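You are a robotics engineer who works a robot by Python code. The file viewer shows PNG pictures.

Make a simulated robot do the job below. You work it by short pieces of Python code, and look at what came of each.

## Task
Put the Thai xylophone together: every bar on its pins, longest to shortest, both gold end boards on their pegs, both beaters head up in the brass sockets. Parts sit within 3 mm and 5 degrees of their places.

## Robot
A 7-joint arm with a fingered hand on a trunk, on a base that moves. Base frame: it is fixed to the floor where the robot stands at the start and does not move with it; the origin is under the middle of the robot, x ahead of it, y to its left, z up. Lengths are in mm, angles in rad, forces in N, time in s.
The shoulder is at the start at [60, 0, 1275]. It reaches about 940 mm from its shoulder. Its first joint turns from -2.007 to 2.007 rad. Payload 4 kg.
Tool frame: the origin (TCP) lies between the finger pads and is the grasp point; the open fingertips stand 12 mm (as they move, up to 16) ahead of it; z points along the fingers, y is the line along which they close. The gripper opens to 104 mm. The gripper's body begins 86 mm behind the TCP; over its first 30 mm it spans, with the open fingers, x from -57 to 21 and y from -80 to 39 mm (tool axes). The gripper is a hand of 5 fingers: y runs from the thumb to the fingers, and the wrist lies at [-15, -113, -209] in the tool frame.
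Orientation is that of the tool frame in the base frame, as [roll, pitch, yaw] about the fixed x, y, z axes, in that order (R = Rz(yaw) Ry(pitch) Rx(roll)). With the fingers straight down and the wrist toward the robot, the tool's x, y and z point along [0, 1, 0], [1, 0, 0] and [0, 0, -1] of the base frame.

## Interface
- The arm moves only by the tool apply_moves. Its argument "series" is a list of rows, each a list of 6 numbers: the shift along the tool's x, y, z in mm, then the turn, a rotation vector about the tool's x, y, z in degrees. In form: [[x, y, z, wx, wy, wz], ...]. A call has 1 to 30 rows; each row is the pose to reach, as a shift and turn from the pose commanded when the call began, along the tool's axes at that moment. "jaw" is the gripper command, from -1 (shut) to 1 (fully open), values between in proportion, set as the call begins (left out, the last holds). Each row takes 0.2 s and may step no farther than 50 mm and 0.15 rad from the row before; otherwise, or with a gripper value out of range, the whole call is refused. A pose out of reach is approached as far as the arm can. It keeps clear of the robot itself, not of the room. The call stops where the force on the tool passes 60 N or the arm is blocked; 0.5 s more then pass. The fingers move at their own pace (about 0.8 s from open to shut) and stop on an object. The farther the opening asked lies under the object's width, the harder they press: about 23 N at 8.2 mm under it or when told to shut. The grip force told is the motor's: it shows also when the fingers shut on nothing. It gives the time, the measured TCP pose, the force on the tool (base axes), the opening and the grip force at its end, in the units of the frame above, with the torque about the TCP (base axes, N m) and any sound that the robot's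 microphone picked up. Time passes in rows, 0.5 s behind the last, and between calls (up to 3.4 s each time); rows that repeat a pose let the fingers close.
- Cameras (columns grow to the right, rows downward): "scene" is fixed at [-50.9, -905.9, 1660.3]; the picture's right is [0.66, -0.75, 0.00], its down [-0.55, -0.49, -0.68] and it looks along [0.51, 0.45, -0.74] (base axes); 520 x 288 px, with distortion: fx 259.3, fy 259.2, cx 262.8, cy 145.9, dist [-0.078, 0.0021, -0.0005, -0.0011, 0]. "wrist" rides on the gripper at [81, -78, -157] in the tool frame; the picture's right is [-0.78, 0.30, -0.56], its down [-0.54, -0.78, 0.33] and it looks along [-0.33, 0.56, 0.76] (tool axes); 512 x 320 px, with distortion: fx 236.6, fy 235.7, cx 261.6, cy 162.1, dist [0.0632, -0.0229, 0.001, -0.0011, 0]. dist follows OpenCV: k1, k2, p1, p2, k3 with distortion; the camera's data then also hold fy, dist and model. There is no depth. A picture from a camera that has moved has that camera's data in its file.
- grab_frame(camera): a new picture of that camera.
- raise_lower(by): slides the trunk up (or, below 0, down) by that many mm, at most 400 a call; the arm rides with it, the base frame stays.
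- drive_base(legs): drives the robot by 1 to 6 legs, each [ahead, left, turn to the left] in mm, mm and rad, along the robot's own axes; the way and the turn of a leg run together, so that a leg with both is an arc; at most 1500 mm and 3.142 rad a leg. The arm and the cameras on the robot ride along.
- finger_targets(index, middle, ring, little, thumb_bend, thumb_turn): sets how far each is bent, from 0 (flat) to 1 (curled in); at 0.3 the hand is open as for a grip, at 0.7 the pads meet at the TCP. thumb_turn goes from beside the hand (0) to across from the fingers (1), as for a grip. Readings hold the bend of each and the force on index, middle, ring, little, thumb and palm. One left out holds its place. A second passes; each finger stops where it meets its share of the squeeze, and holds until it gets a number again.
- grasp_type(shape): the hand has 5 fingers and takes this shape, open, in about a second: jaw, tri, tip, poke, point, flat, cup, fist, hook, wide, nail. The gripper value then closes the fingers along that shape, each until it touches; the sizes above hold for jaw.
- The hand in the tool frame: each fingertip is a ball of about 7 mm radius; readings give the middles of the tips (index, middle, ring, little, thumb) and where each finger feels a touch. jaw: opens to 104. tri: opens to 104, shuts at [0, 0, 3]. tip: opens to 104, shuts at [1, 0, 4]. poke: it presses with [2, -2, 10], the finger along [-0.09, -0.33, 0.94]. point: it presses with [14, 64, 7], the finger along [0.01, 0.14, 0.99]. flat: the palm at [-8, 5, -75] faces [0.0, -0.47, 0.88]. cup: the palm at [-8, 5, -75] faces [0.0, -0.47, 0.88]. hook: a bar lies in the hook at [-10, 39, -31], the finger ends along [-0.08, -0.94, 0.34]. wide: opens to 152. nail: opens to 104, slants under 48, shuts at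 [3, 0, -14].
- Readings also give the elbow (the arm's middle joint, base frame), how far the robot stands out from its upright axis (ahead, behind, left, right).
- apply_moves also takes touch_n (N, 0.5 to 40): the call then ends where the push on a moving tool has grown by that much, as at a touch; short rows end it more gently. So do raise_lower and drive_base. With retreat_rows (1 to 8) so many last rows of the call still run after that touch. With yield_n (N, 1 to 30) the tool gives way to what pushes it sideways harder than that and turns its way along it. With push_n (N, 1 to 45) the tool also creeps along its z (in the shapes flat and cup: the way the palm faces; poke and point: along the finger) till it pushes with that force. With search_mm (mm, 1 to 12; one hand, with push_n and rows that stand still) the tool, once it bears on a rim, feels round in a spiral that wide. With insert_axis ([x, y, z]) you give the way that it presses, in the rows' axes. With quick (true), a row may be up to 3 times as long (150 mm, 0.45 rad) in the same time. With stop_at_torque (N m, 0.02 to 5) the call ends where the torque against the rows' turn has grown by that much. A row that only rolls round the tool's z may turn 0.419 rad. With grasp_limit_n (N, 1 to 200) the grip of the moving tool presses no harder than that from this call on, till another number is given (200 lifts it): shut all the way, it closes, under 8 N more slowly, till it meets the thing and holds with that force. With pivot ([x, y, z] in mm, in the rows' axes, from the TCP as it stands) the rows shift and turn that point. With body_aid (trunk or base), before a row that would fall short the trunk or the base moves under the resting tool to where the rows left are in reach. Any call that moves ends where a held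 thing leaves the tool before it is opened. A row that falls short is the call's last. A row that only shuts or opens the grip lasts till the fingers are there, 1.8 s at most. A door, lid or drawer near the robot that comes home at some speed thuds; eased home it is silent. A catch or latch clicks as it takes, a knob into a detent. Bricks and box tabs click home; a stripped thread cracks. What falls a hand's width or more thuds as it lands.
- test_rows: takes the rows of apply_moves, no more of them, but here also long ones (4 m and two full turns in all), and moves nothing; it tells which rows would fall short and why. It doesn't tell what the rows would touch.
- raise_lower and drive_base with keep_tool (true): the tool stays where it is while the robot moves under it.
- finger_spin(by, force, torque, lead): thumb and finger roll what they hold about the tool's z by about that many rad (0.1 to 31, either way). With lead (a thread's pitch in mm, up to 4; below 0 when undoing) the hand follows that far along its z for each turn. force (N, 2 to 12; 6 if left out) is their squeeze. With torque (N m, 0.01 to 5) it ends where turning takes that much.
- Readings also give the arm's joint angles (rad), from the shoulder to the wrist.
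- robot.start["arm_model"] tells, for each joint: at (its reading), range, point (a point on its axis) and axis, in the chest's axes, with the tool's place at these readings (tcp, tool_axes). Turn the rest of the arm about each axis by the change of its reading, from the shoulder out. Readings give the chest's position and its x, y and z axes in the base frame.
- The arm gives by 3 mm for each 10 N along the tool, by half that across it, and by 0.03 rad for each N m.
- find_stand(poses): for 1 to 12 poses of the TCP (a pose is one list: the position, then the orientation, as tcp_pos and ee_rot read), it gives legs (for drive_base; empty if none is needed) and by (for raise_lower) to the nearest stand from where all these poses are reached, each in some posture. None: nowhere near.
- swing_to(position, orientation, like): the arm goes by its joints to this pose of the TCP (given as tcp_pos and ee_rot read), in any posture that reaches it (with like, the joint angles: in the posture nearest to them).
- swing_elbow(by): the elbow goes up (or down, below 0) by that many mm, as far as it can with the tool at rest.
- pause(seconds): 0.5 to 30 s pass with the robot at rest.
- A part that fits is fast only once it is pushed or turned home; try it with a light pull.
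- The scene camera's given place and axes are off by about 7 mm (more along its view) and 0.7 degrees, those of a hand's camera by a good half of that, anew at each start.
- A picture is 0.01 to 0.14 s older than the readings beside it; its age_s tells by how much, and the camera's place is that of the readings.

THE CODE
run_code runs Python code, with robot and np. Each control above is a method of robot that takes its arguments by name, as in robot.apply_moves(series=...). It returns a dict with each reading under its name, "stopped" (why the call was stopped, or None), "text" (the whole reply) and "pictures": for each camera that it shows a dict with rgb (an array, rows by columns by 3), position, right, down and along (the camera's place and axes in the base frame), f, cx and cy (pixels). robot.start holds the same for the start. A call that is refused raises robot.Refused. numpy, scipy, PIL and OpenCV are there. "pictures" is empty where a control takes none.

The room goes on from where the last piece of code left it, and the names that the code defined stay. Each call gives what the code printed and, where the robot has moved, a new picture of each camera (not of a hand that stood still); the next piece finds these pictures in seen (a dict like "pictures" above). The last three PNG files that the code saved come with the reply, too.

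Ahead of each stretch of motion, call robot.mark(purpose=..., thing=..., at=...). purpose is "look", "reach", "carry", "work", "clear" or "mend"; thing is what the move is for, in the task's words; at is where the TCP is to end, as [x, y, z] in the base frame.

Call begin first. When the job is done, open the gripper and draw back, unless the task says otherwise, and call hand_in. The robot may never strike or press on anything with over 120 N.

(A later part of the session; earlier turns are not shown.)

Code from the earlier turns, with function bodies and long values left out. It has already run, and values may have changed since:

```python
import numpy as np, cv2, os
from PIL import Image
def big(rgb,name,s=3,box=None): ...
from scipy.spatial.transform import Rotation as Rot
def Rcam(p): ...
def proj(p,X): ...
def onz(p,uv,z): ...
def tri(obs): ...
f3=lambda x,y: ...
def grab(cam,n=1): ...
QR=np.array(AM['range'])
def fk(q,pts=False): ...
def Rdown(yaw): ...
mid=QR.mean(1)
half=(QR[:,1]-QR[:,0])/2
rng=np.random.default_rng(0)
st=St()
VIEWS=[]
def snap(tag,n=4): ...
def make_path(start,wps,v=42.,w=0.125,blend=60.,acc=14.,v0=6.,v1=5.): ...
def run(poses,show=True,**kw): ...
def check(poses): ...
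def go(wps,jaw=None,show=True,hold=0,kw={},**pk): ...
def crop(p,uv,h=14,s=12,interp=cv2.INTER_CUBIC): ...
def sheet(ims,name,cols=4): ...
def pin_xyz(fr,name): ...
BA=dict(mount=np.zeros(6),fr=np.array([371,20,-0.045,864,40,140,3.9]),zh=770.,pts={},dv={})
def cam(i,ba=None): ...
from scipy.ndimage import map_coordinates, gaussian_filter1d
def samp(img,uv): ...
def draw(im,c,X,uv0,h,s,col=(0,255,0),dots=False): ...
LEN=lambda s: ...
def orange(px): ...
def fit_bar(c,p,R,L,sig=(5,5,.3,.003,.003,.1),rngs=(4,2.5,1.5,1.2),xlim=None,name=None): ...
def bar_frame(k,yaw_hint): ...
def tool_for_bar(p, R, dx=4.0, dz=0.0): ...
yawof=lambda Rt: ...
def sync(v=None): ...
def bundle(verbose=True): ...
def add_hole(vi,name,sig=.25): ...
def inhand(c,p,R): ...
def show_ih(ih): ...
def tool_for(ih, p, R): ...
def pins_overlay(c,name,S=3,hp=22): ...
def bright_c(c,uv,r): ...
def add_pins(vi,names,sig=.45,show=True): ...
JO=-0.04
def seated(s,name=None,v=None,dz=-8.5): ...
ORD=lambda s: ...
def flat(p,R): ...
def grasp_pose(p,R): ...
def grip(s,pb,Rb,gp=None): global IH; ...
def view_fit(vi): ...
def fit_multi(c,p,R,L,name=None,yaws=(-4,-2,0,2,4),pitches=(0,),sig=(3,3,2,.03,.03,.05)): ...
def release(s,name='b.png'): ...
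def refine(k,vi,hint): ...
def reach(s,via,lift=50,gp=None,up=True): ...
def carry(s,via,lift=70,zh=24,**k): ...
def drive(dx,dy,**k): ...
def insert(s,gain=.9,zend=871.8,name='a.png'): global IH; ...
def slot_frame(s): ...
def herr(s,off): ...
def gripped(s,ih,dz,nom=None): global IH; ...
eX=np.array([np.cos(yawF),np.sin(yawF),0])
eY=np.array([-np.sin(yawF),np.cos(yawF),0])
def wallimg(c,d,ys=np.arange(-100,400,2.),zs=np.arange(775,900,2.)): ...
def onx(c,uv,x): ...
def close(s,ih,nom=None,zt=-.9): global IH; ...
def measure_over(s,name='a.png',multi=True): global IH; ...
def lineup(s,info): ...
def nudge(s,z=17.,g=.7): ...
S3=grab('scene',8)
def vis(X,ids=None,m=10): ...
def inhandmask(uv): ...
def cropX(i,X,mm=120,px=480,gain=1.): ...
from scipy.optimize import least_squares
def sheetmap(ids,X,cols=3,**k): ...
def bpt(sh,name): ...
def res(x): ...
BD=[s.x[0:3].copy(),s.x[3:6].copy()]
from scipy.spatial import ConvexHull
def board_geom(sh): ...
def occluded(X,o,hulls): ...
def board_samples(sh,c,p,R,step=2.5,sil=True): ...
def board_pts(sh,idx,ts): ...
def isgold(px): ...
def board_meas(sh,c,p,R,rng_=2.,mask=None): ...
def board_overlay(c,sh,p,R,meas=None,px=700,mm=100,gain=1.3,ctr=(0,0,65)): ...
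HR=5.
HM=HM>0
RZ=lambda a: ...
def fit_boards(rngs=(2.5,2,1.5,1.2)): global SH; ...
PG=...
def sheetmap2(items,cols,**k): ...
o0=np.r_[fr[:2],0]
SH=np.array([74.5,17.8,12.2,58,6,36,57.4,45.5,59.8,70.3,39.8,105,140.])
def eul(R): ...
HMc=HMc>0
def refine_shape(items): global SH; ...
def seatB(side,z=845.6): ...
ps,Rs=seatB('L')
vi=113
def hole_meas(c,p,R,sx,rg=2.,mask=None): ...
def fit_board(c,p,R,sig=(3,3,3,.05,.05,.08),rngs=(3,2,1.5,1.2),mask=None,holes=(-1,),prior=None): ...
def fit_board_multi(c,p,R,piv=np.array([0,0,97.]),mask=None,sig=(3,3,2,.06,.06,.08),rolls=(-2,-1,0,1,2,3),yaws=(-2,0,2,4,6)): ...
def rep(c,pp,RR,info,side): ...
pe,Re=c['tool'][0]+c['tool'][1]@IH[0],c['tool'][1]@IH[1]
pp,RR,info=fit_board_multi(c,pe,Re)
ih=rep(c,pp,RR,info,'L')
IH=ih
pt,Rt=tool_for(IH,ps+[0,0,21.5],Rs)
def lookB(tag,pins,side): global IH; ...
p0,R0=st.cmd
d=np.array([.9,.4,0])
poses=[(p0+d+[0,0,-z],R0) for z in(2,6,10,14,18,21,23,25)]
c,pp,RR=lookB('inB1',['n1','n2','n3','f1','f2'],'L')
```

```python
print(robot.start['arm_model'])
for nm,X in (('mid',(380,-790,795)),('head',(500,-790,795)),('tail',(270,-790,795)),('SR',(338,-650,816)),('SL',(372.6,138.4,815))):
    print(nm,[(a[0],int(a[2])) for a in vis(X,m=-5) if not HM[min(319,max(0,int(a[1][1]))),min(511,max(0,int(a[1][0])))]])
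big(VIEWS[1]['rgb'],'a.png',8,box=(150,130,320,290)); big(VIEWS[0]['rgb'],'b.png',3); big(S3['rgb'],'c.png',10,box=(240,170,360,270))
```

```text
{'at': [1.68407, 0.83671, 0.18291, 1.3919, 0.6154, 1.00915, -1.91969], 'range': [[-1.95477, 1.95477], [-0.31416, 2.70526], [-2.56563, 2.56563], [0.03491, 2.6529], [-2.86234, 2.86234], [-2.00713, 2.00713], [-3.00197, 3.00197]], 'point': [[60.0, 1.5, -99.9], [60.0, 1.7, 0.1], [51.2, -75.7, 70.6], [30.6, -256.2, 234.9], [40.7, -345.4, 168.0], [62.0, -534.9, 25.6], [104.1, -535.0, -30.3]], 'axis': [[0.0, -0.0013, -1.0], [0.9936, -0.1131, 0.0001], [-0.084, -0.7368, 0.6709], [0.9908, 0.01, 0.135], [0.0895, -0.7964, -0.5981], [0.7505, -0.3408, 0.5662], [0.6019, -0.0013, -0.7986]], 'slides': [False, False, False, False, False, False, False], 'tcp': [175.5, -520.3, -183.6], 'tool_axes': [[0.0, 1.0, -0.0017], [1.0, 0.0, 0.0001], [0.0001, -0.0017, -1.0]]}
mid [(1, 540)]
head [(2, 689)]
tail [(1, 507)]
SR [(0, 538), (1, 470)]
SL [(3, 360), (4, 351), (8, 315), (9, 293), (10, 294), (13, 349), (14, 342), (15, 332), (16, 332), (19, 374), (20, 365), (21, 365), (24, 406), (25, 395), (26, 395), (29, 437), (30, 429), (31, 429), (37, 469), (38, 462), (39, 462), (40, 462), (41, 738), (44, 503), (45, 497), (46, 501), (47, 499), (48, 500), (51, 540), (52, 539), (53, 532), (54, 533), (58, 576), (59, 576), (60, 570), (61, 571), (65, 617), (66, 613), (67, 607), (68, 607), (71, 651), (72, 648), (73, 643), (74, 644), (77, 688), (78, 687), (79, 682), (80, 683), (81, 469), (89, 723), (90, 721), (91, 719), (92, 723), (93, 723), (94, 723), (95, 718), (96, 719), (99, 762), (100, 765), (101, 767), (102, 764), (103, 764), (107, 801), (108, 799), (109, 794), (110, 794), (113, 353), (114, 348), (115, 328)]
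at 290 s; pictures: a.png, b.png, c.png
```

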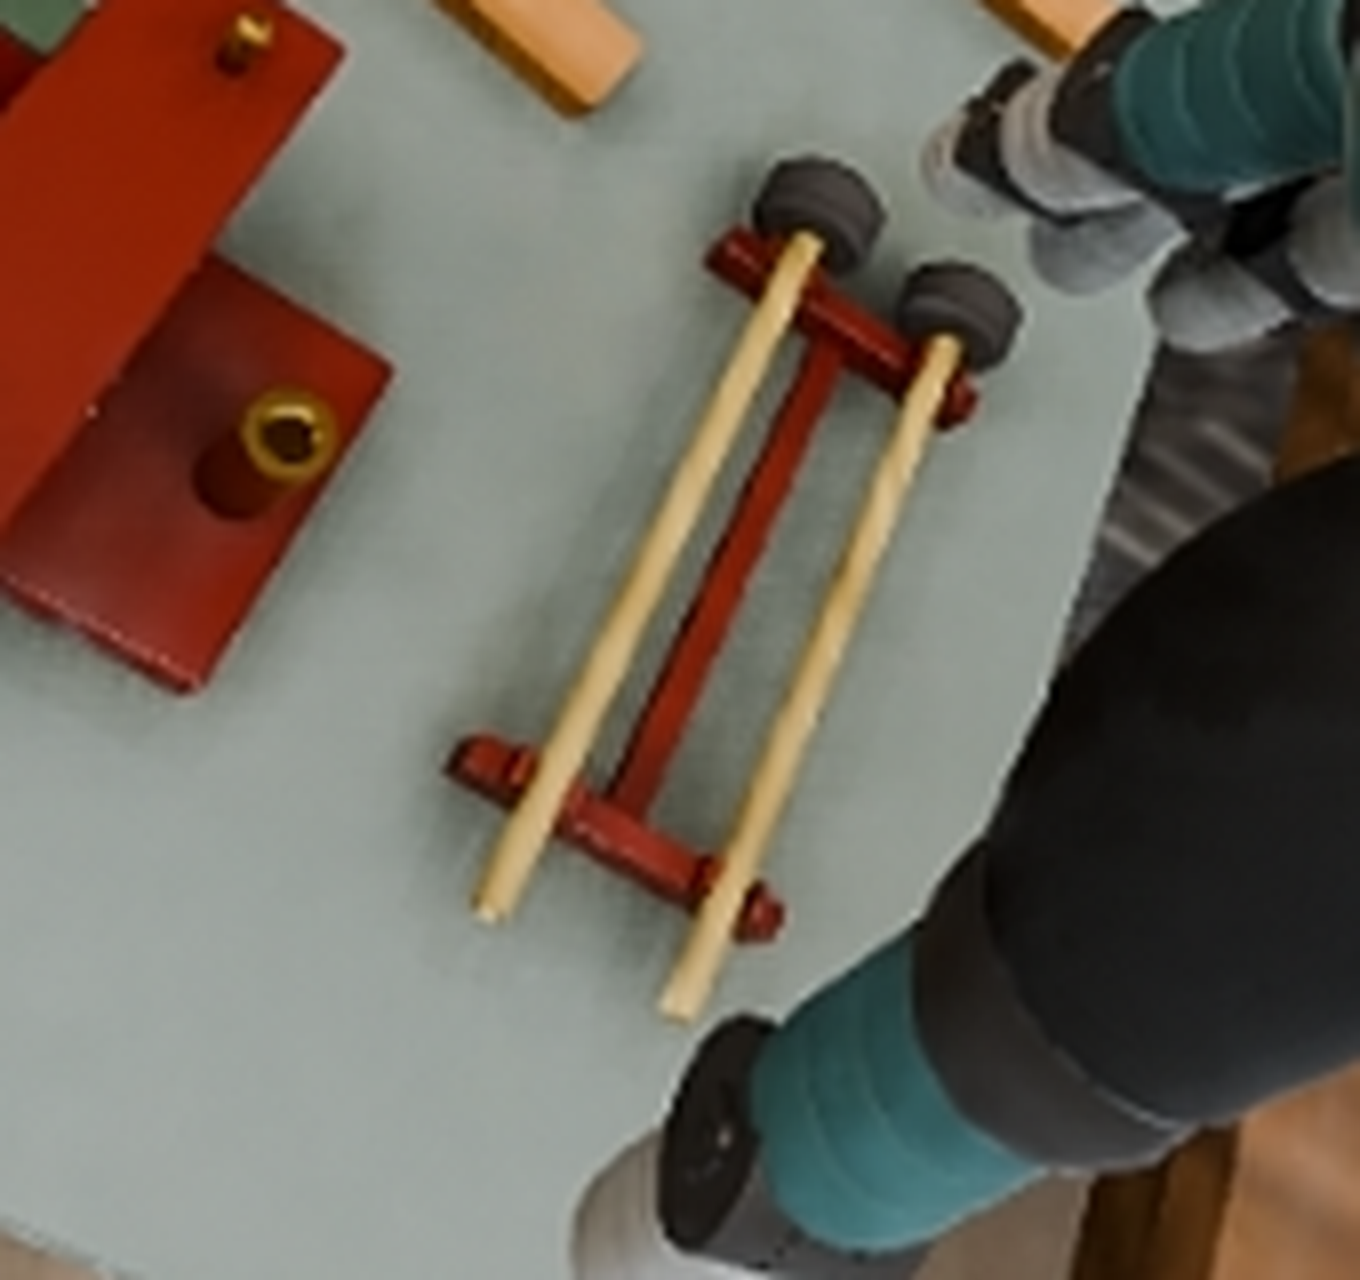

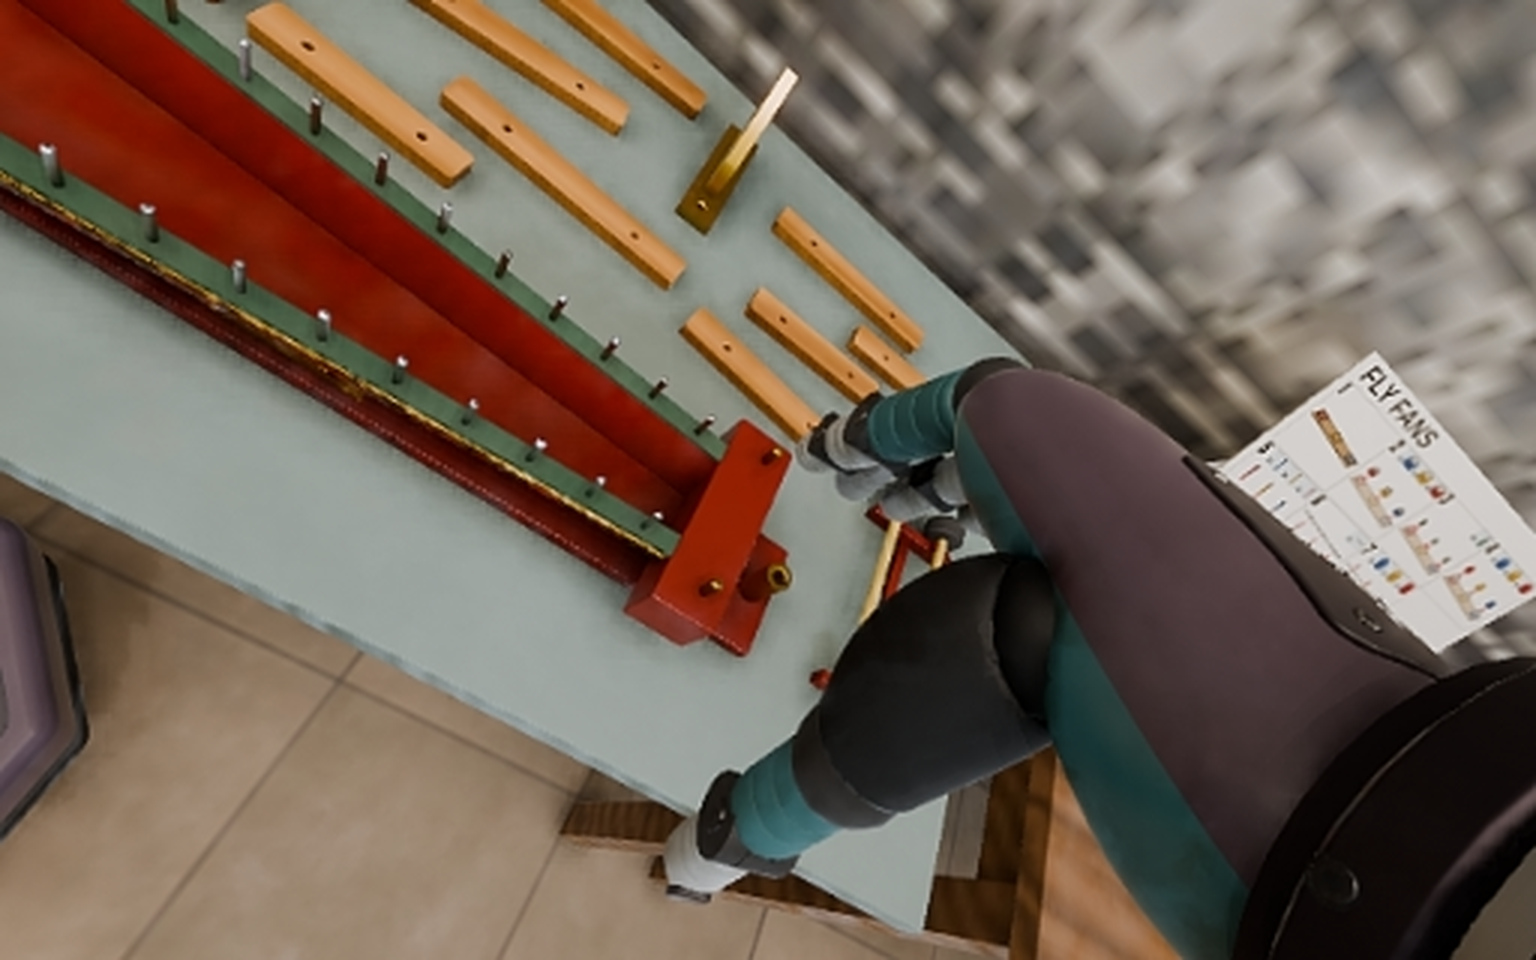

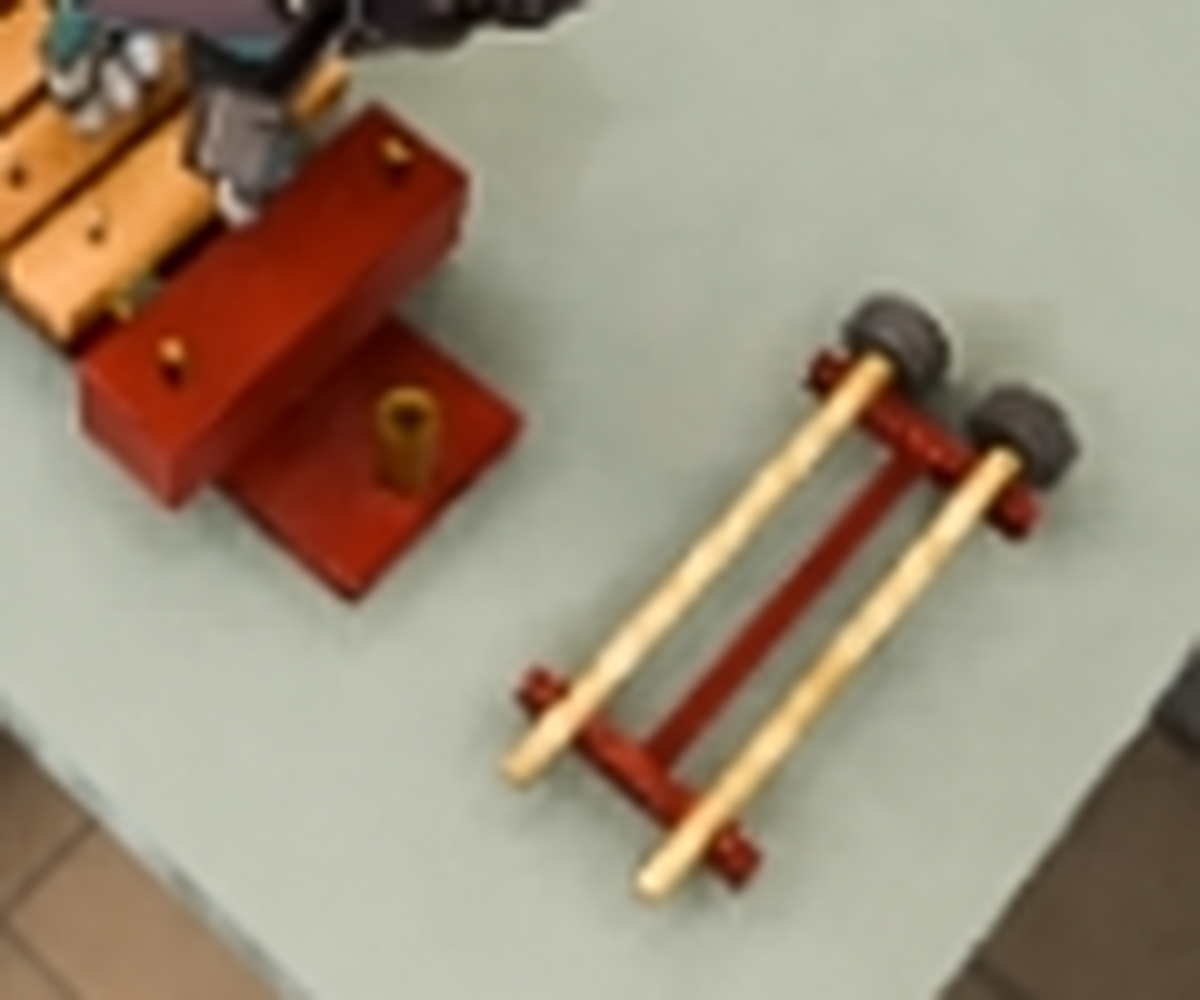

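```python
fc=lambda x,y:np.array([240+(x+.5)/10-.5,170+(y+.5)/10-.5]); f8=lambda x,y:np.array([150+(x+.5)/8-.5,130+(y+.5)/8-.5])
S4=grab('scene',8)
SP=[(PG['Rn'],fc(172,352)),(PG['Rf'],fc(395,152)),(np.r_[BD[1][:2],900],f3(906,354)),(np.r_[BD[0][:2],900],f3(727,238)),(pin_xyz(BA['fr'],'n15')-[0,0,9],fc(96,233)),(pin_xyz(BA['fr'],'n14')-[0,0,9],fc(15,178))]
def scam(S,d):
    c=dict(S); R=Rot.from_rotvec(d[3:]).as_matrix()@Rcam(S); c.update(position=np.array(S['position'])+d[:3],right=R[:,0],down=R[:,1],along=R[:,2]); return c
s=least_squares(lambda d:np.r_[(proj(scam(S3,d),[a[0] for a in SP])-[a[1] for a in SP]).ravel()/.4,d/[7,7,7,.012,.012,.012]],np.zeros(6),x_scale=[1,1,1,.001,.001,.001]); SD=s.x; print(SD,s.fun[:-6]*.4)
sc=scam(S3,SD)
BT_={'tA':[(sc,fc(518,771)),(cam(1),f8(492,908))],'tB':[(sc,fc(654,884)),(cam(1),f8(681,1008))],
 'nA':[(sc,fc(880,366)),(cam(1),f8(808,243)),(cam(2),f3(1090,910))],'nB':[(sc,fc(1007,458)),(cam(1),f8(948,346)),(cam(2),f3(1139,953))],
 'hA':[(sc,fc(897,345)),(cam(1),f8(819,214)),(cam(2),f3(1094,895))],'hB':[(sc,fc(1022,436)),(cam(1),f8(958,318)),(cam(2),f3(1143,938))],
 'SR':[(sc,fc(408,413)),(cam(1),f8(290,435)),(cam(0),f3(780,576))]}
BP={}
for k,o in BT_.items():
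    X,e=tri(o); BP[k]=X; print(k,np.round(X,1),np.round(e,2),'frame',np.round([(X-o0)@eX,(X-o0)@eY],1))
X=BA['pts']['SL']; print(np.round([(X-o0)@eX,(X-o0)@eY],1))
sheet([cropX(i,BA['pts']['SL']-[0,0,15],mm=40,px=400,gain=1.3)[0] for i in (3,4,8,9,13,19)],'a.png',3)
```

```text
[ 5.11 -1.12  0.09  0.   -0.   -0.  ] [ 0.25 -0.07 -0.03 -0.18  0.08  0.32 -0.12 -0.09 -0.14  0.31 -0.02 -0.3 ]
tA [ 274.3 -754.9  782.4] [0.21 0.4 ] frame [ -61.4 -781.9]
tB [ 273.3 -812.8  781.8] [0.3  0.53] frame [ -60.1 -839.8]
nA [ 490.4 -763.7  782.4] [0.27 0.65 1.1 ] frame [ 154.8 -781.8]
nB [ 488.1 -821.4  783. ] [0.22 0.25 0.63] frame [ 154.9 -839.5]
hA [ 501.6 -763.6  783.6] [0.37 0.68 1.1 ] frame [ 166.  -781.2]
hB [ 498.7 -821.   784.8] [0.23 0.24 0.48] frame [ 165.5 -838.7]
SR [ 340.8 -650.6  816.8] [0.14 0.27 0.01] frame [   0.7 -674.9]
[  0.2 114.5]
at 290 s; pictures: a.png
```

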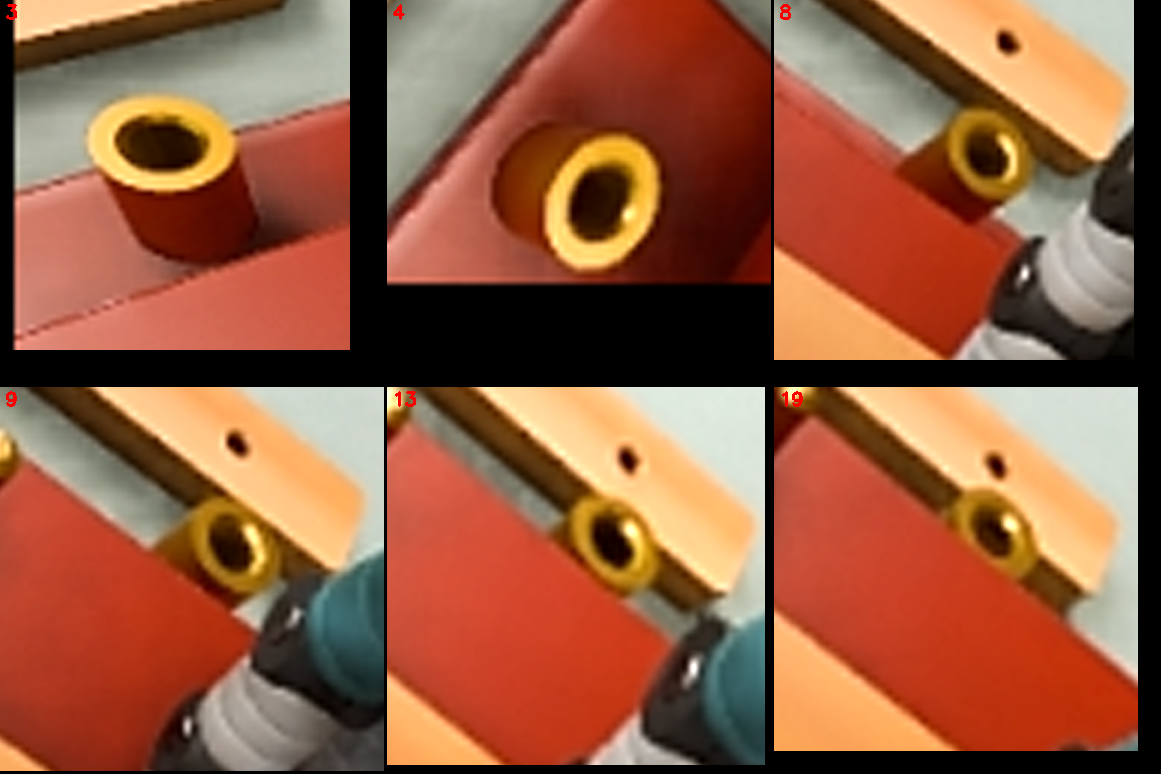

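```python
print(st.r['text'])
RY=lambda a:Rot.from_euler('y',a,degrees=True).as_matrix()
# beater frame: origin at the tail, x toward the head
def beater_ih(L=132,th=12,dy=7,z0=3.5):
    u=np.array([-np.cos(np.radians(th)),0,-np.sin(np.radians(th))]); u=RZ(dy)@u
    y=np.array([0,1.,0]); y-=u*(y@u); y/=np.linalg.norm(y)
    return np.array([0,-1,z0])-L*u,np.c_[u,y,np.cross(u,y)]
ihb=beater_ih()
SL=np.r_[o0[:2]+eX[:2]*.1+eY[:2]*114.7,815.5]; SR=np.array([340.8,-650.7,815.5])
def upright(S,phi,z,ih=None): return tool_for(ih or ihb,np.r_[S[:2],z],RZ(phi)@RY(-90))
gA=tool_for(ihb,np.array([274.3,-754.9,782.7]),RZ(-2.33)); gB=tool_for(ihb,np.array([273.3,-812.8,782.7]),RZ(-2.33))
print(gA[0],np.round(gA[1],2),yawof(gA[1])); u=upright(SR,40,773); print(u[0],np.round(u[1],2))
def simpath(q,start,wps,chest,verbose=False):
    out=[]
    for p,R in make_path(start,wps,v=45,w=.2,acc=100,v0=45,v1=45):
        def f(x):
            a,B=fk(x); return np.r_[a+chest-p,200*Rot.from_matrix(B@R.T).as_rotvec(),2*(x-q),1.2*((x-mid)/half)**3]
        r=least_squares(f,np.clip(q,QR[:,0]+.01,QR[:,1]-.01),bounds=(QR[:,0],QR[:,1]),max_nfev=30); q=r.x; out.append(np.r_[q,np.linalg.norm(r.fun[:6])])
    out=np.array(out); m=np.minimum(out[:,:7]-QR[:,0],QR[:,1]-out[:,:7])
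    return q,'err %.1f margin %.2f (j%d) q %s elbow %s'%(out[:,7].max(),m.min(),m.min(0).argmin()+1,np.round(q,2),np.round(fk(q,True)[2][3]+chest))
up=lambda a,h:(a[0]+[0,0,h],a[1])
for chest in ([126,-450,1278],[126,-550,1278],[80,-550,1278]):
    chest=np.array(chest,float); print('chest',chest)
    q=np.array(st.r['joint angles']); a,B=fk(q); cur=(a+chest+[0,0,0],B)
    g2=(np.array([720,-460,857.]),Rdown(97)); s2=(np.array([341,-586,942.]),Rdown(95))
    q,t=simpath(q,cur,[up(cur,80),up(g2,100),g2],chest); print(' b2',t)
    q,t=simpath(q,g2,[up(g2,145),up(s2,60),s2],chest); print(' s2',t)
    q,t=simpath(q,s2,[up(s2,75),up(gA,200),gA],chest); print(' gA',t); qa=q
    for phi in(35,55):
        u=upright(SR,phi,773); q,t=simpath(qa,gA,[up(gA,110),up(u,75),u],chest); print('  SR',phi,t)
    q,t=simpath(q,u,[up(gB,150),gB],chest); print(' gB',t); qb=q
    for phi in(-30,-45):
      for ys in(-150,0):
        sh=np.array([0,ys-chest[1],0]); u=upright(SL,phi,773); mids=upright(np.array([380,-780]),0,900)
        q,t=simpath(qb,gB,[up(gB,130),mids],chest); 
        q,t2=simpath(q,(mids[0]+sh,mids[1]),[up(u,230),u],chest+sh); print('  SL',phi,ys,t[:24],'|',t2)
```

```text
time: 290.3
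tcp_pos: [367.8, 83.4, 941.7]
ee_rot: [3.133, 0.018, -3.064]
wrist_force: [-0.2, -0.6, 0.2]
torque: [0.05, -0.04, -0.01]
grip_width: 0.1
gripper_force: 23.0
shape: jaw
bend: [0.67, 0.7, 0.71, 0.72, 0.65, 1.0]
finger forces: [16.2, 4.5, 3.1, 1.2, 24.9, 0.0]
fingertips: [[6.2, 5.6, 5.1], [-11.4, 4.8, 4.2], [-28.1, 3.2, 0.1], [-43.1, 0.9, -11.9], [-0.3, -14.6, 3.3]]
touch: [[5.6, 2.3, 5.4], [-10.8, 1.3, 4.0], [-27.2, -0.8, 0.6], [-40.1, -3.3, -10.2], [-1.1, -10.0, 3.2]]
joint angles: [0.124, 1.117, 0.698, 2.327, -0.106, -0.3, -1.353]
elbow: [495.5, -208.0, 1430.1]
joints allow a turn about the tool's z of: [0.349, -3.665]
trunk travel left (down, up): [-858.0, 132.0]
robot x, y, heading: [125.9, -170.0, 0.013]
stands out: [445.0, 276.0, 302.0, 276.0]
chest position: [125.4, -173.1, 1277.9]
chest axes: [[1.0, 0.0071, -0.0012], [-0.0071, 1.0, -0.0008], [0.0012, 0.0009, 1.0]]
stopped in row 8: the force on the tool changed by as much as was asked; the commanded pose now lies on the row's line, as far along as the tool got
[ 406.84 -759.21  786.12] [[-0.97 -0.08 -0.21]
 [-0.08  1.   -0.02]
 [ 0.21  0.   -0.98]] 94.51629269054932
[ 337.48 -652.07  905.61] [[-0.09 -0.64  0.77]
 [-0.22  0.76  0.61]
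 [-0.97 -0.12 -0.21]]
chest [ 126. -450. 1278.]
 b2 err 0.0 margin 0.28 (j4) q [ 0.6   1.59  0.82  1.   -0.34  1.   -1.89] elbow [ 475. -645. 1272.]
 s2 err 0.0 margin 0.33 (j1) q [ 1.58  1.08  0.67  2.15 -0.47  0.73 -2.23] elbow [ 184. -756. 1445.]
 gA err 0.0 margin 0.34 (j1) q [ 1.27  1.59  0.49  1.16 -0.44  1.18 -2.34] elbow [ 290. -782. 1273.]
  SR 35 err 117.1 margin 0.00 (j1) q [ 1.95  2.25  1.57  1.36 -1.05  2.01 -3.  ] elbow [  84. -701. 1059.]
  SR 55 err 106.9 margin 0.00 (j1) q [ 1.95  2.16  1.46  1.48 -1.02  2.01 -3.  ] elbow [  77. -718. 1083.]
 gB err 77.7 margin 0.00 (j1) q [ 1.36  1.72  0.7   0.91 -0.68  1.4  -2.34] elbow [ 260. -787. 1228.]
  SL -30 -150 err 99.3 margin 0.00 (j1 | err 167.1 margin 0.00 (j1) q [ 1.95  2.71 -0.39  1.95 -1.58 -1.22 -3.  ] elbow [ 131. -286.  961.]
  SL -30 0 err 99.3 margin 0.00 (j1 | err 185.0 margin 0.00 (j1) q [ 1.95  2.46 -0.32  2.11 -1.59 -1.31 -3.  ] elbow [ 103. -204. 1007.]
  SL -45 -150 err 99.3 margin 0.00 (j1 | err 167.8 margin 0.00 (j1) q [ 1.95  2.71 -0.39  1.99 -1.54 -1.34 -3.  ] elbow [ 131. -286.  961.]
  SL -45 0 err 99.3 margin 0.00 (j1 | err 203.1 margin 0.00 (j1) q [ 1.95  2.25  0.58  2.57 -2.86  0.95 -0.79] elbow [  84. -252. 1059.]
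chest [ 126. -550. 1278.]
 b2 err 0.0 margin 0.28 (j4) q [ 0.44  1.57  0.8   1.07 -0.3   0.86 -1.76] elbow [ 502. -698. 1279.]
 s2 err 0.0 margin 0.25 (j4) q [ 1.38  1.09  0.65  2.36 -0.53  0.43 -1.98] elbow [ 244. -853. 1440.]
 gA err 0.0 margin 0.25 (j4) q [ 1.24  1.54  0.51  1.47 -0.49  0.94 -2.16] elbow [ 299. -879. 1290.]
  SR 35 err 120.2 margin 0.00 (j1) q [ 1.95  1.71  0.94  1.99 -0.86  1.13 -3.  ] elbow [  56. -870. 1229.]
  SR 55 err 96.1 margin 0.00 (j1) q [ 1.95  2.28  1.38  1.65 -1.08  2.01 -3.  ] elbow [  86. -795. 1051.]
 gB err 75.8 margin 0.00 (j1) q [ 1.32  1.59  0.58  1.31 -0.57  1.11 -2.21] elbow [ 273. -887. 1272.]
  SL -30 -150 err 142.9 margin 0.00 (j | err 142.3 margin 0.00 (j1) q [ 1.95  2.71 -0.39  1.95 -1.58 -1.22 -3.  ] elbow [ 131. -286.  961.]
  SL -30 0 err 142.9 margin 0.00 (j | err 143.2 margin 0.00 (j1) q [ 1.95  2.46 -0.32  2.11 -1.59 -1.31 -3.  ] elbow [ 103. -204. 1007.]
  SL -45 -150 err 142.9 margin 0.00 (j | err 144.2 margin 0.00 (j1) q [ 1.95  2.71 -0.39  1.99 -1.54 -1.34 -3.  ] elbow [ 131. -286.  961.]
  SL -45 0 err 142.9 margin 0.00 (j | err 95.7 margin 0.00 (j1) q [ 1.05  2.7   0.23  2.04 -1.23 -2.01 -3.  ] elbow [ 261. -130.  962.]
chest [  80. -550. 1278.]
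 b2 err 0.0 margin 0.28 (j4) q [ 0.34  1.64  0.82  0.8  -0.27  1.01 -1.79] elbow [ 469. -665. 1254.]
 s2 err 0.0 margin 0.36 (j4) q [ 1.3   1.12  0.71  2.26 -0.48  0.49 -1.93] elbow [ 225. -851. 1432.]
 gA err 0.0 margin 0.36 (j4) q [ 1.17  1.58  0.57  1.35 -0.49  1.02 -2.12] elbow [ 276. -871. 1276.]
  SR 35 err 99.5 margin 0.00 (j1) q [ 1.95  1.9   1.08  1.85 -0.88  1.31 -3.  ] elbow [  16. -855. 1165.]
  SR 55 err 70.3 margin 0.00 (j1) q [ 1.95  2.39  1.48  1.62 -1.15  2.01 -3.  ] elbow [  50. -770. 1023.]
 gB err 47.9 margin 0.00 (j1) q [ 1.28  1.67  0.71  1.18 -0.66  1.2  -2.12] elbow [ 240. -882. 1245.]
  SL -30 -150 err 118.4 margin 0.00 (j | err 117.2 margin 0.00 (j1) q [-0.02  2.56  1.09  1.84 -0.79 -2.01 -2.97] elbow [ 332. -144.  985.]
  SL -30 0 err 118.4 margin 0.00 (j | err 118.1 margin 0.00 (j1) q [ 0.73  2.42  0.39  2.14 -1.01 -1.92 -2.9 ] elbow [ 312. -154. 1016.]
  SL -45 -150 err 118.4 margin 0.00 (j | err 117.1 margin 0.00 (j1) q [-0.1   2.71  1.34  1.72 -0.89 -2.01 -3.  ] elbow [ 287. -134.  961.]
  SL -45 0 err 118.4 margin 0.00 (j | err 117.7 margin 0.00 (j1) q [ 0.82  2.62  0.51  2.04 -1.07 -2.01 -3.  ] elbow [ 258. -126.  974.]
at 290 s; pictures: none, as the robot has not moved
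```

```python
def all_ik(p,R,chest,n=14):
    out=[]
    for i in range(n):
        qi=mid+half*rng.uniform(-.8,.8,7); qi[2]=rng.uniform(-.8,1.2); qi[1]=rng.uniform(.8,1.8)
        def f(q):
            a,B=fk(q); return np.r_[(a+chest-p),200*Rot.from_matrix(B@R.T).as_rotvec(),1.0*((q-mid)/half)**3,.3*(q[2]-.5)]
        r=least_squares(f,np.clip(qi,QR[:,0]+.01,QR[:,1]-.01),bounds=(QR[:,0],QR[:,1]),max_nfev=50)
        if np.linalg.norm(r.fun[:6])<1 and not any(np.abs(r.x-o[1]).max()<.5 for o in out): out.append((r.cost,r.x))
    out.sort(key=lambda t:t[0]); return out
chest=np.array([100,-550,1278.])
for nm,g in(('gA',gA),('gB',gB)): print(nm,[(round(a,2),np.round(b,2)) for a,b in all_ik(*g,chest)])
for phi in(-180,-135,-90,-45,0,35,60,90,135):
    print('SR',phi,*[(round(a,2),np.round(b,2)) for a,b in all_ik(*upright(SR,phi,790),chest,10)[:3]],sep='\n     ')
chest=np.array([100,-100,1278.])
for phi in(-135,-90,-60,-35,0):
    print('SL',phi,*[(round(a,2),np.round(b,2)) for a,b in all_ik(*upright(SL,phi,790),chest,10)[:3]],sep='\n     ')
```

```text
gA [(np.float64(0.1), array([ 1.25,  1.59,  0.61,  1.41, -0.59,  1.01, -2.08])), (np.float64(0.19), array([ 0.49,  1.5 , -0.39,  1.41, -2.3 , -1.12,  0.19]))]
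gB [(np.float64(0.13), array([ 1.26,  1.6 ,  0.59,  1.24, -0.54,  1.13, -2.2 ])), (np.float64(0.19), array([ 0.44,  1.64, -0.67,  1.24, -2.09, -1.36,  0.1 ])), (np.float64(0.2), array([ 0.99,  1.5 ,  0.17,  1.24,  0.02,  1.06, -2.52]))]
SR
     -180
     (np.float64(0.07), array([-0.14,  1.4 , -0.14,  1.63, -0.48,  1.36,  1.42]))
     (np.float64(0.1), array([-0.6 ,  1.6 , -0.67,  1.63,  0.15,  1.27,  0.9 ]))
     (np.float64(0.26), array([ 0.24,  1.42,  0.27,  1.63,  2.29, -1.59, -1.43]))
SR
     -135
     (np.float64(0.07), array([-0.4 ,  1.4 ,  0.03,  1.94, -1.07,  1.26,  1.79]))
     (np.float64(0.07), array([-1.08,  1.58, -0.54,  1.94, -0.21,  0.82,  1.14]))
     (np.float64(0.12), array([-0.31,  1.41,  0.1 ,  1.94,  2.  , -1.33, -1.31]))
SR
     -90
     (np.float64(0.11), array([-0.81,  1.61,  0.06,  2.22,  1.58, -1.32, -0.83]))
     (np.float64(0.19), array([-1.12,  1.62, -0.09,  2.22, -1.39,  1.01,  2.29]))
     (np.float64(1.65), array([ 1.95,  2.45,  0.12,  2.22, -1.21, -2.01, -2.95]))
SR
     -45
     (np.float64(0.31), array([-1.47,  2.12,  0.13,  2.29,  1.44, -1.56, -0.27]))
     (np.float64(0.43), array([ 1.61,  1.88, -0.14,  2.29,  1.74,  1.65,  0.6 ]))
     (np.float64(0.59), array([ 1.57,  1.89, -0.15,  2.29, -1.38, -1.68, -2.54]))
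SR
     0
     (np.float64(0.15), array([ 1.36,  1.5 , -0.22,  2.09,  1.2 ,  1.36,  1.09]))
     (np.float64(0.29), array([ 1.55,  1.47, -0.09,  2.09, -2.08, -1.18, -1.96]))
SR
     35
     (np.float64(0.19), array([ 0.85,  1.5 , -0.45,  1.84,  1.01,  1.62,  1.2 ]))
     (np.float64(0.27), array([ 1.03,  1.43, -0.28,  1.84, -2.29, -1.46, -1.82]))
SR
     60
     (np.float64(0.1), array([1.1 , 1.39, 0.  , 1.68, 0.35, 1.41, 1.63]))
     (np.float64(0.38), array([ 0.75,  1.45, -0.37,  1.68, -2.45, -1.58, -1.82]))
     (np.float64(0.7), array([ 1.76,  1.64,  0.71,  1.68,  2.71, -1.44, -0.8 ]))
SR
     90
     (np.float64(0.13), array([0.86, 1.41, 0.05, 1.52, 0.07, 1.54, 1.66]))
     (np.float64(0.52), array([ 1.42,  1.65,  0.74,  1.52,  2.57, -1.7 , -0.89]))
     (np.float64(0.53), array([ 0.37,  1.53, -0.54,  1.52, -2.56, -1.7 , -1.95]))
SR
     135
     (np.float64(0.14), array([ 0.17,  1.45, -0.3 ,  1.47,  0.02,  1.55,  1.3 ]))
     (np.float64(0.44), array([ 0.8 ,  1.51,  0.49,  1.47,  2.47, -1.76, -1.25]))
     (np.float64(0.64), array([-0.22,  1.71, -0.83,  1.47, -2.61, -1.68, -2.3 ]))
SL
     -135
     (np.float64(0.31), array([-1.14,  1.55, -0.22,  1.04, -0.23,  1.81,  1.26]))
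     (np.float64(0.63), array([-0.84,  1.56,  0.32,  1.04,  2.46, -1.94, -1.6 ]))
SL
     -90
     (np.float64(0.21), array([-1.55,  1.46, -0.3 ,  1.4 , -0.56,  1.39,  1.19]))
     (np.float64(0.29), array([-1.19,  1.44,  0.19,  1.4 ,  2.13, -1.65, -1.7 ]))
SL
     -60
     (np.float64(0.16), array([-1.4 ,  1.39,  0.12,  1.71, -1.31,  1.46,  1.59]))
     (np.float64(0.19), array([-1.34,  1.4 ,  0.18,  1.71,  1.78, -1.51, -1.54]))
SL
     -35
     (np.float64(0.19), array([-1.43,  1.42,  0.16,  1.96,  1.42, -1.52, -1.33]))
     (np.float64(0.23), array([-1.46,  1.42,  0.14,  1.96, -1.71,  1.5 ,  1.81]))
SL
     0
     (np.float64(0.4), array([-1.51,  1.6 , -0.  ,  2.21,  0.87, -1.77, -1.03]))
     (np.float64(0.57), array([-1.6 ,  1.6 , -0.04,  2.21, -2.23,  1.71,  2.16]))
     (np.float64(0.66), array([ 0.19,  2.15,  0.49,  2.21, -0.81, -1.83, -2.75]))
at 290 s; pictures: none, as the robot has not moved
```

```python
def bt(tcp,yaw,pit,ih=None):
    ih=ih or ihb; return np.array(tcp,float),RZ(yaw)@RY(-pit)@ih[1].T
for chest in ([126,-400,1278],[126,-470,1278],[126,-540,1278]):
    chest=np.array(chest,float); print('chest',chest)
    q=np.array(st.r['joint angles']); a,B=fk(q); cur=(a+chest+[0,0,0],B)
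    q,t=simpath(q,cur,[up(cur,80),up(g2,100),g2],chest); print(' b2',t)
    q,t=simpath(q,g2,[up(g2,145),up(s2,60),s2],chest); print(' s2',t)
    q,t=simpath(q,s2,[up(s2,75),up(gA,200),gA],chest); print(' gA',t); qa=q
    for phi in(-215,-225):
        u=upright(SR,phi,773); m1=bt((430,-760,960),-75,20); m2=bt((420,-720,990),-160,65)
        q,t=simpath(qa,gA,[up(gA,80),m1,m2,up(u,75),u],chest); print('  SR',phi,t)
    q,t=simpath(q,u,[m2,m1,up(gB,80),gB],chest); print(' gB',t); qb=q
    for phi in(-140,):
      for ys in(-50,30):
        sh=np.array([0,ys-chest[1],0]); u=upright(SL,phi,773); m3=bt((560,-500,1050),-140,90)
        q,t=simpath(qb,gB,[up(gB,80),m1,m3],chest); 
        q,t2=simpath(q,(m3[0]+sh,m3[1]),[up(u,150),u],chest+sh); print('  SL',phi,ys,t,'|',t2)
print(onz(sc,[f3(1202,527),f3(960,862)],760), onz(cam(0),[f3(922,928)],760))
```

```text
chest [ 126. -400. 1278.]
 b2 err 0.0 margin 0.27 (j4) q [ 0.66  1.61  0.83  0.93 -0.35  1.09 -1.95] elbow [ 463. -611. 1265.]
 s2 err 0.0 margin 0.30 (j1) q [ 1.62  1.08  0.66  2.02 -0.44  0.86 -2.32] elbow [ 172. -707. 1442.]
 gA err 0.0 margin 0.31 (j1) q [ 1.26  1.64  0.48  0.95 -0.43  1.32 -2.42] elbow [ 292. -731. 1253.]
  SR -215 err 0.0 margin 0.25 (j1) q [ 0.79  1.52  0.21  1.27  2.31 -1.73 -1.66] elbow [ 433. -646. 1298.]
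  SR -225 err 0.0 margin 0.22 (j6) q [ 0.86  1.54  0.22  1.2   2.39 -1.78 -1.65] elbow [ 414. -663. 1290.]
 gB err 0.0 margin 0.22 (j1) q [ 1.22  1.75  0.45  0.62 -0.39  1.5  -2.54] elbow [ 305. -722. 1217.]
  SL -140 -50 err 0.0 margin 0.19 (j6) q [ 0.07  1.17  0.41  1.56  1.82 -1.81 -1.85] elbow [ 507. -419. 1415.] | err 0.0 margin 0.12 (j6) q [-0.74  1.55  0.34  1.23  2.49 -1.81 -1.48] elbow [ 445.  187. 1286.]
  SL -140 30 err 0.0 margin 0.19 (j6) q [ 0.07  1.17  0.41  1.56  1.82 -1.81 -1.85] elbow [ 507. -419. 1415.] | err 0.0 margin 0.21 (j6) q [-0.6   1.49  0.32  1.48  2.39 -1.67 -1.42] elbow [ 474.  228. 1305.]
chest [ 126. -470. 1278.]
 b2 err 0.0 margin 0.28 (j4) q [ 0.57  1.58  0.82  1.03 -0.33  0.97 -1.86] elbow [ 480. -657. 1274.]
 s2 err 0.0 margin 0.36 (j1) q [ 1.55  1.08  0.67  2.2  -0.48  0.68 -2.18] elbow [ 192. -776. 1445.]
 gA err 0.0 margin 0.35 (j1) q [ 1.27  1.57  0.49  1.23 -0.45  1.13 -2.31] elbow [ 291. -802. 1278.]
  SR -215 err 0.0 margin 0.23 (j1) q [ 0.74  1.5   0.29  1.42  2.36 -1.7  -1.49] elbow [ 444. -704. 1303.]
  SR -225 err 0.0 margin 0.23 (j1) q [ 0.83  1.51  0.31  1.37  2.44 -1.73 -1.47] elbow [ 422. -726. 1299.]
 gB err 0.0 margin 0.18 (j1) q [ 1.28  1.63  0.51  1.01 -0.47  1.29 -2.39] elbow [ 285. -803. 1256.]
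  SL -140 -50 err 0.0 margin 0.12 (j6) q [-0.07  1.2   0.43  1.48  1.93 -1.89 -1.83] elbow [ 511. -445. 1405.] | err 0.0 margin 0.11 (j6) q [-0.74  1.55  0.34  1.23  2.49 -1.81 -1.48] elbow [ 445.  187. 1286.]
  SL -140 30 err 0.0 margin 0.12 (j6) q [-0.07  1.2   0.43  1.48  1.93 -1.89 -1.83] elbow [ 511. -445. 1405.] | err 0.0 margin 0.15 (j6) q [-0.6   1.49  0.31  1.48  2.39 -1.67 -1.42] elbow [ 474.  228. 1305.]
chest [ 126. -540. 1278.]
 b2 err 0.0 margin 0.28 (j4) q [ 0.46  1.57  0.81  1.07 -0.3   0.87 -1.78] elbow [ 499. -694. 1279.]
 s2 err 0.0 margin 0.27 (j4) q [ 1.41  1.09  0.65  2.34 -0.53  0.47 -2.01] elbow [ 235. -844. 1441.]
 gA err 0.0 margin 0.27 (j4) q [ 1.25  1.54  0.51  1.44 -0.48  0.96 -2.18] elbow [ 297. -870. 1290.]
  SR -215 err 0.0 margin 0.22 (j4) q [ 0.68  1.51  0.38  1.52  2.42 -1.67 -1.33] elbow [ 457. -759. 1300.]
  SR -225 err 0.0 margin 0.22 (j4) q [ 0.79  1.52  0.4   1.49  2.48 -1.68 -1.3 ] elbow [ 432. -786. 1297.]
 gB err 0.0 margin 0.22 (j1) q [ 1.31  1.59  0.56  1.27 -0.54  1.12 -2.24] elbow [ 276. -876. 1273.]
  SL -140 -50 err 0.0 margin 0.04 (j6) q [-0.22  1.24  0.44  1.35  2.02 -1.97 -1.83] elbow [ 510. -467. 1390.] | err 0.0 margin 0.07 (j6) q [-0.74  1.55  0.33  1.23  2.49 -1.81 -1.48] elbow [ 444.  187. 1286.]
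  SL -140 30 err 0.0 margin 0.04 (j6) q [-0.22  1.24  0.44  1.35  2.02 -1.97 -1.83] elbow [ 510. -467. 1390.] | err 0.0 margin 0.09 (j6) q [-0.6   1.49  0.31  1.48  2.4  -1.67 -1.43] elbow [ 474.  229. 1305.]
[[ 845.49 -925.04  760.  ]
 [ 236.85 -901.79  760.  ]] [[ 174.99 -896.48  760.  ]]
at 290 s; pictures: none, as the robot has not moved
```

```python
sync(); p0,R0=st.cmd
robot.mark(purpose='clear',thing='gold end board',at=[float(a) for a in p0+[0,0,85]])
poses=[(p0,R0)]*3+make_path(st.cmd,[(p0+[0,0,85],R0)],v=30,acc=12,v0=4)
print(check(poses))
r=run(poses,jaw=JO)
v=snap('relB1'); vi=v['id']; add_pins(vi,['n1','n2','n3','n4','f1','f2','f3']); view_fit(vi); c=cam(vi)
pp,RR,info=fit_board(c,ps,Rs,sig=(2,2,1,.01,.01,.03),mask=HM,holes=()); rep(c,pp,RR,info,'L')
print('board 1 off by',pp-ps)
if abs(pp[2]-ps[2])<3 and not r['stopped']:
    robot.mark(purpose='reach',thing='gold end board',at=[720.,-460.,860.])
    drive(0,-300)
```

```text
every row is in reach
fingertips at the last pose, as now bent (base frame): [[362.0, 88.0, 1020.0], [379.0, 89.0, 1022.0], [396.0, 89.0, 1026.0], [411.0, 87.0, 1038.0], [370.0, 68.0, 1022.0]]
t 293.5 tcp [ 366.7   82.4 1025.9] rot [3.133, 0.018, -3.062] F [0.4, 0.2, 0.1] T [-0.02, -0.02, 0.0] w 50.6 gf 0.0 stop None
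   q [0.241, 0.812, 0.908, 2.412, -0.023, -0.103, -1.229] elbow [430.6, -230.6, 1517.6] ff [0.0, 0.0, 0.0, 0.0, 0.0, 0.0] chest [125.4, -173.0, 1277.9]
    ["joints allow a turn about the tool's z of: [0.698, -3.665]"]
116 {'n1': array([-0.77, -0.02]), 'n2': array([-0.93,  0.12]), 'f1': array([-0.71,  0.04])}
view corr [ 0.54  0.29  0.13  0.1  -0.23  0.06] res [ 0.02  0.04  0.05 -0.05  0.16  0.03]
[370.97  81.06 843.97] [ 0.93  0.09 -1.62] {'n': 157, 'inl': 131, 'med': 0.17, 'sd': array([0.11, 0.14, 0.58, 0.08, 0.11, 0.1 ])}
ih [ -0.3   -4.13 181.98] [-179.72   -1.07 -173.77]
 hole n bottom [313.    82.7  844.07] minus peg [0.83 0.87]
 hole f bottom [428.95  79.43 843.88] minus peg [1.11 3.09]
board 1 off by [ 0.97  1.98 -1.63]
t 296.0 tcp [ 369.8 -216.5 1026.3] rot [3.133, 0.018, -3.064] F [0.6, 0.4, -0.7] T [-0.02, 0.02, 0.0] w 50.6 gf 0.0 stop None
   q [0.243, 0.812, 0.906, 2.41, -0.023, -0.103, -1.229] elbow [434.7, -531.9, 1519.9] ff [0.0, 0.0, 0.0, 0.0, 0.0, 0.1] chest [127.7, -471.3, 1278.8]
[129.6, -468.9, 0.001]
at 296 s; pictures: scene, wrist, a.png
```

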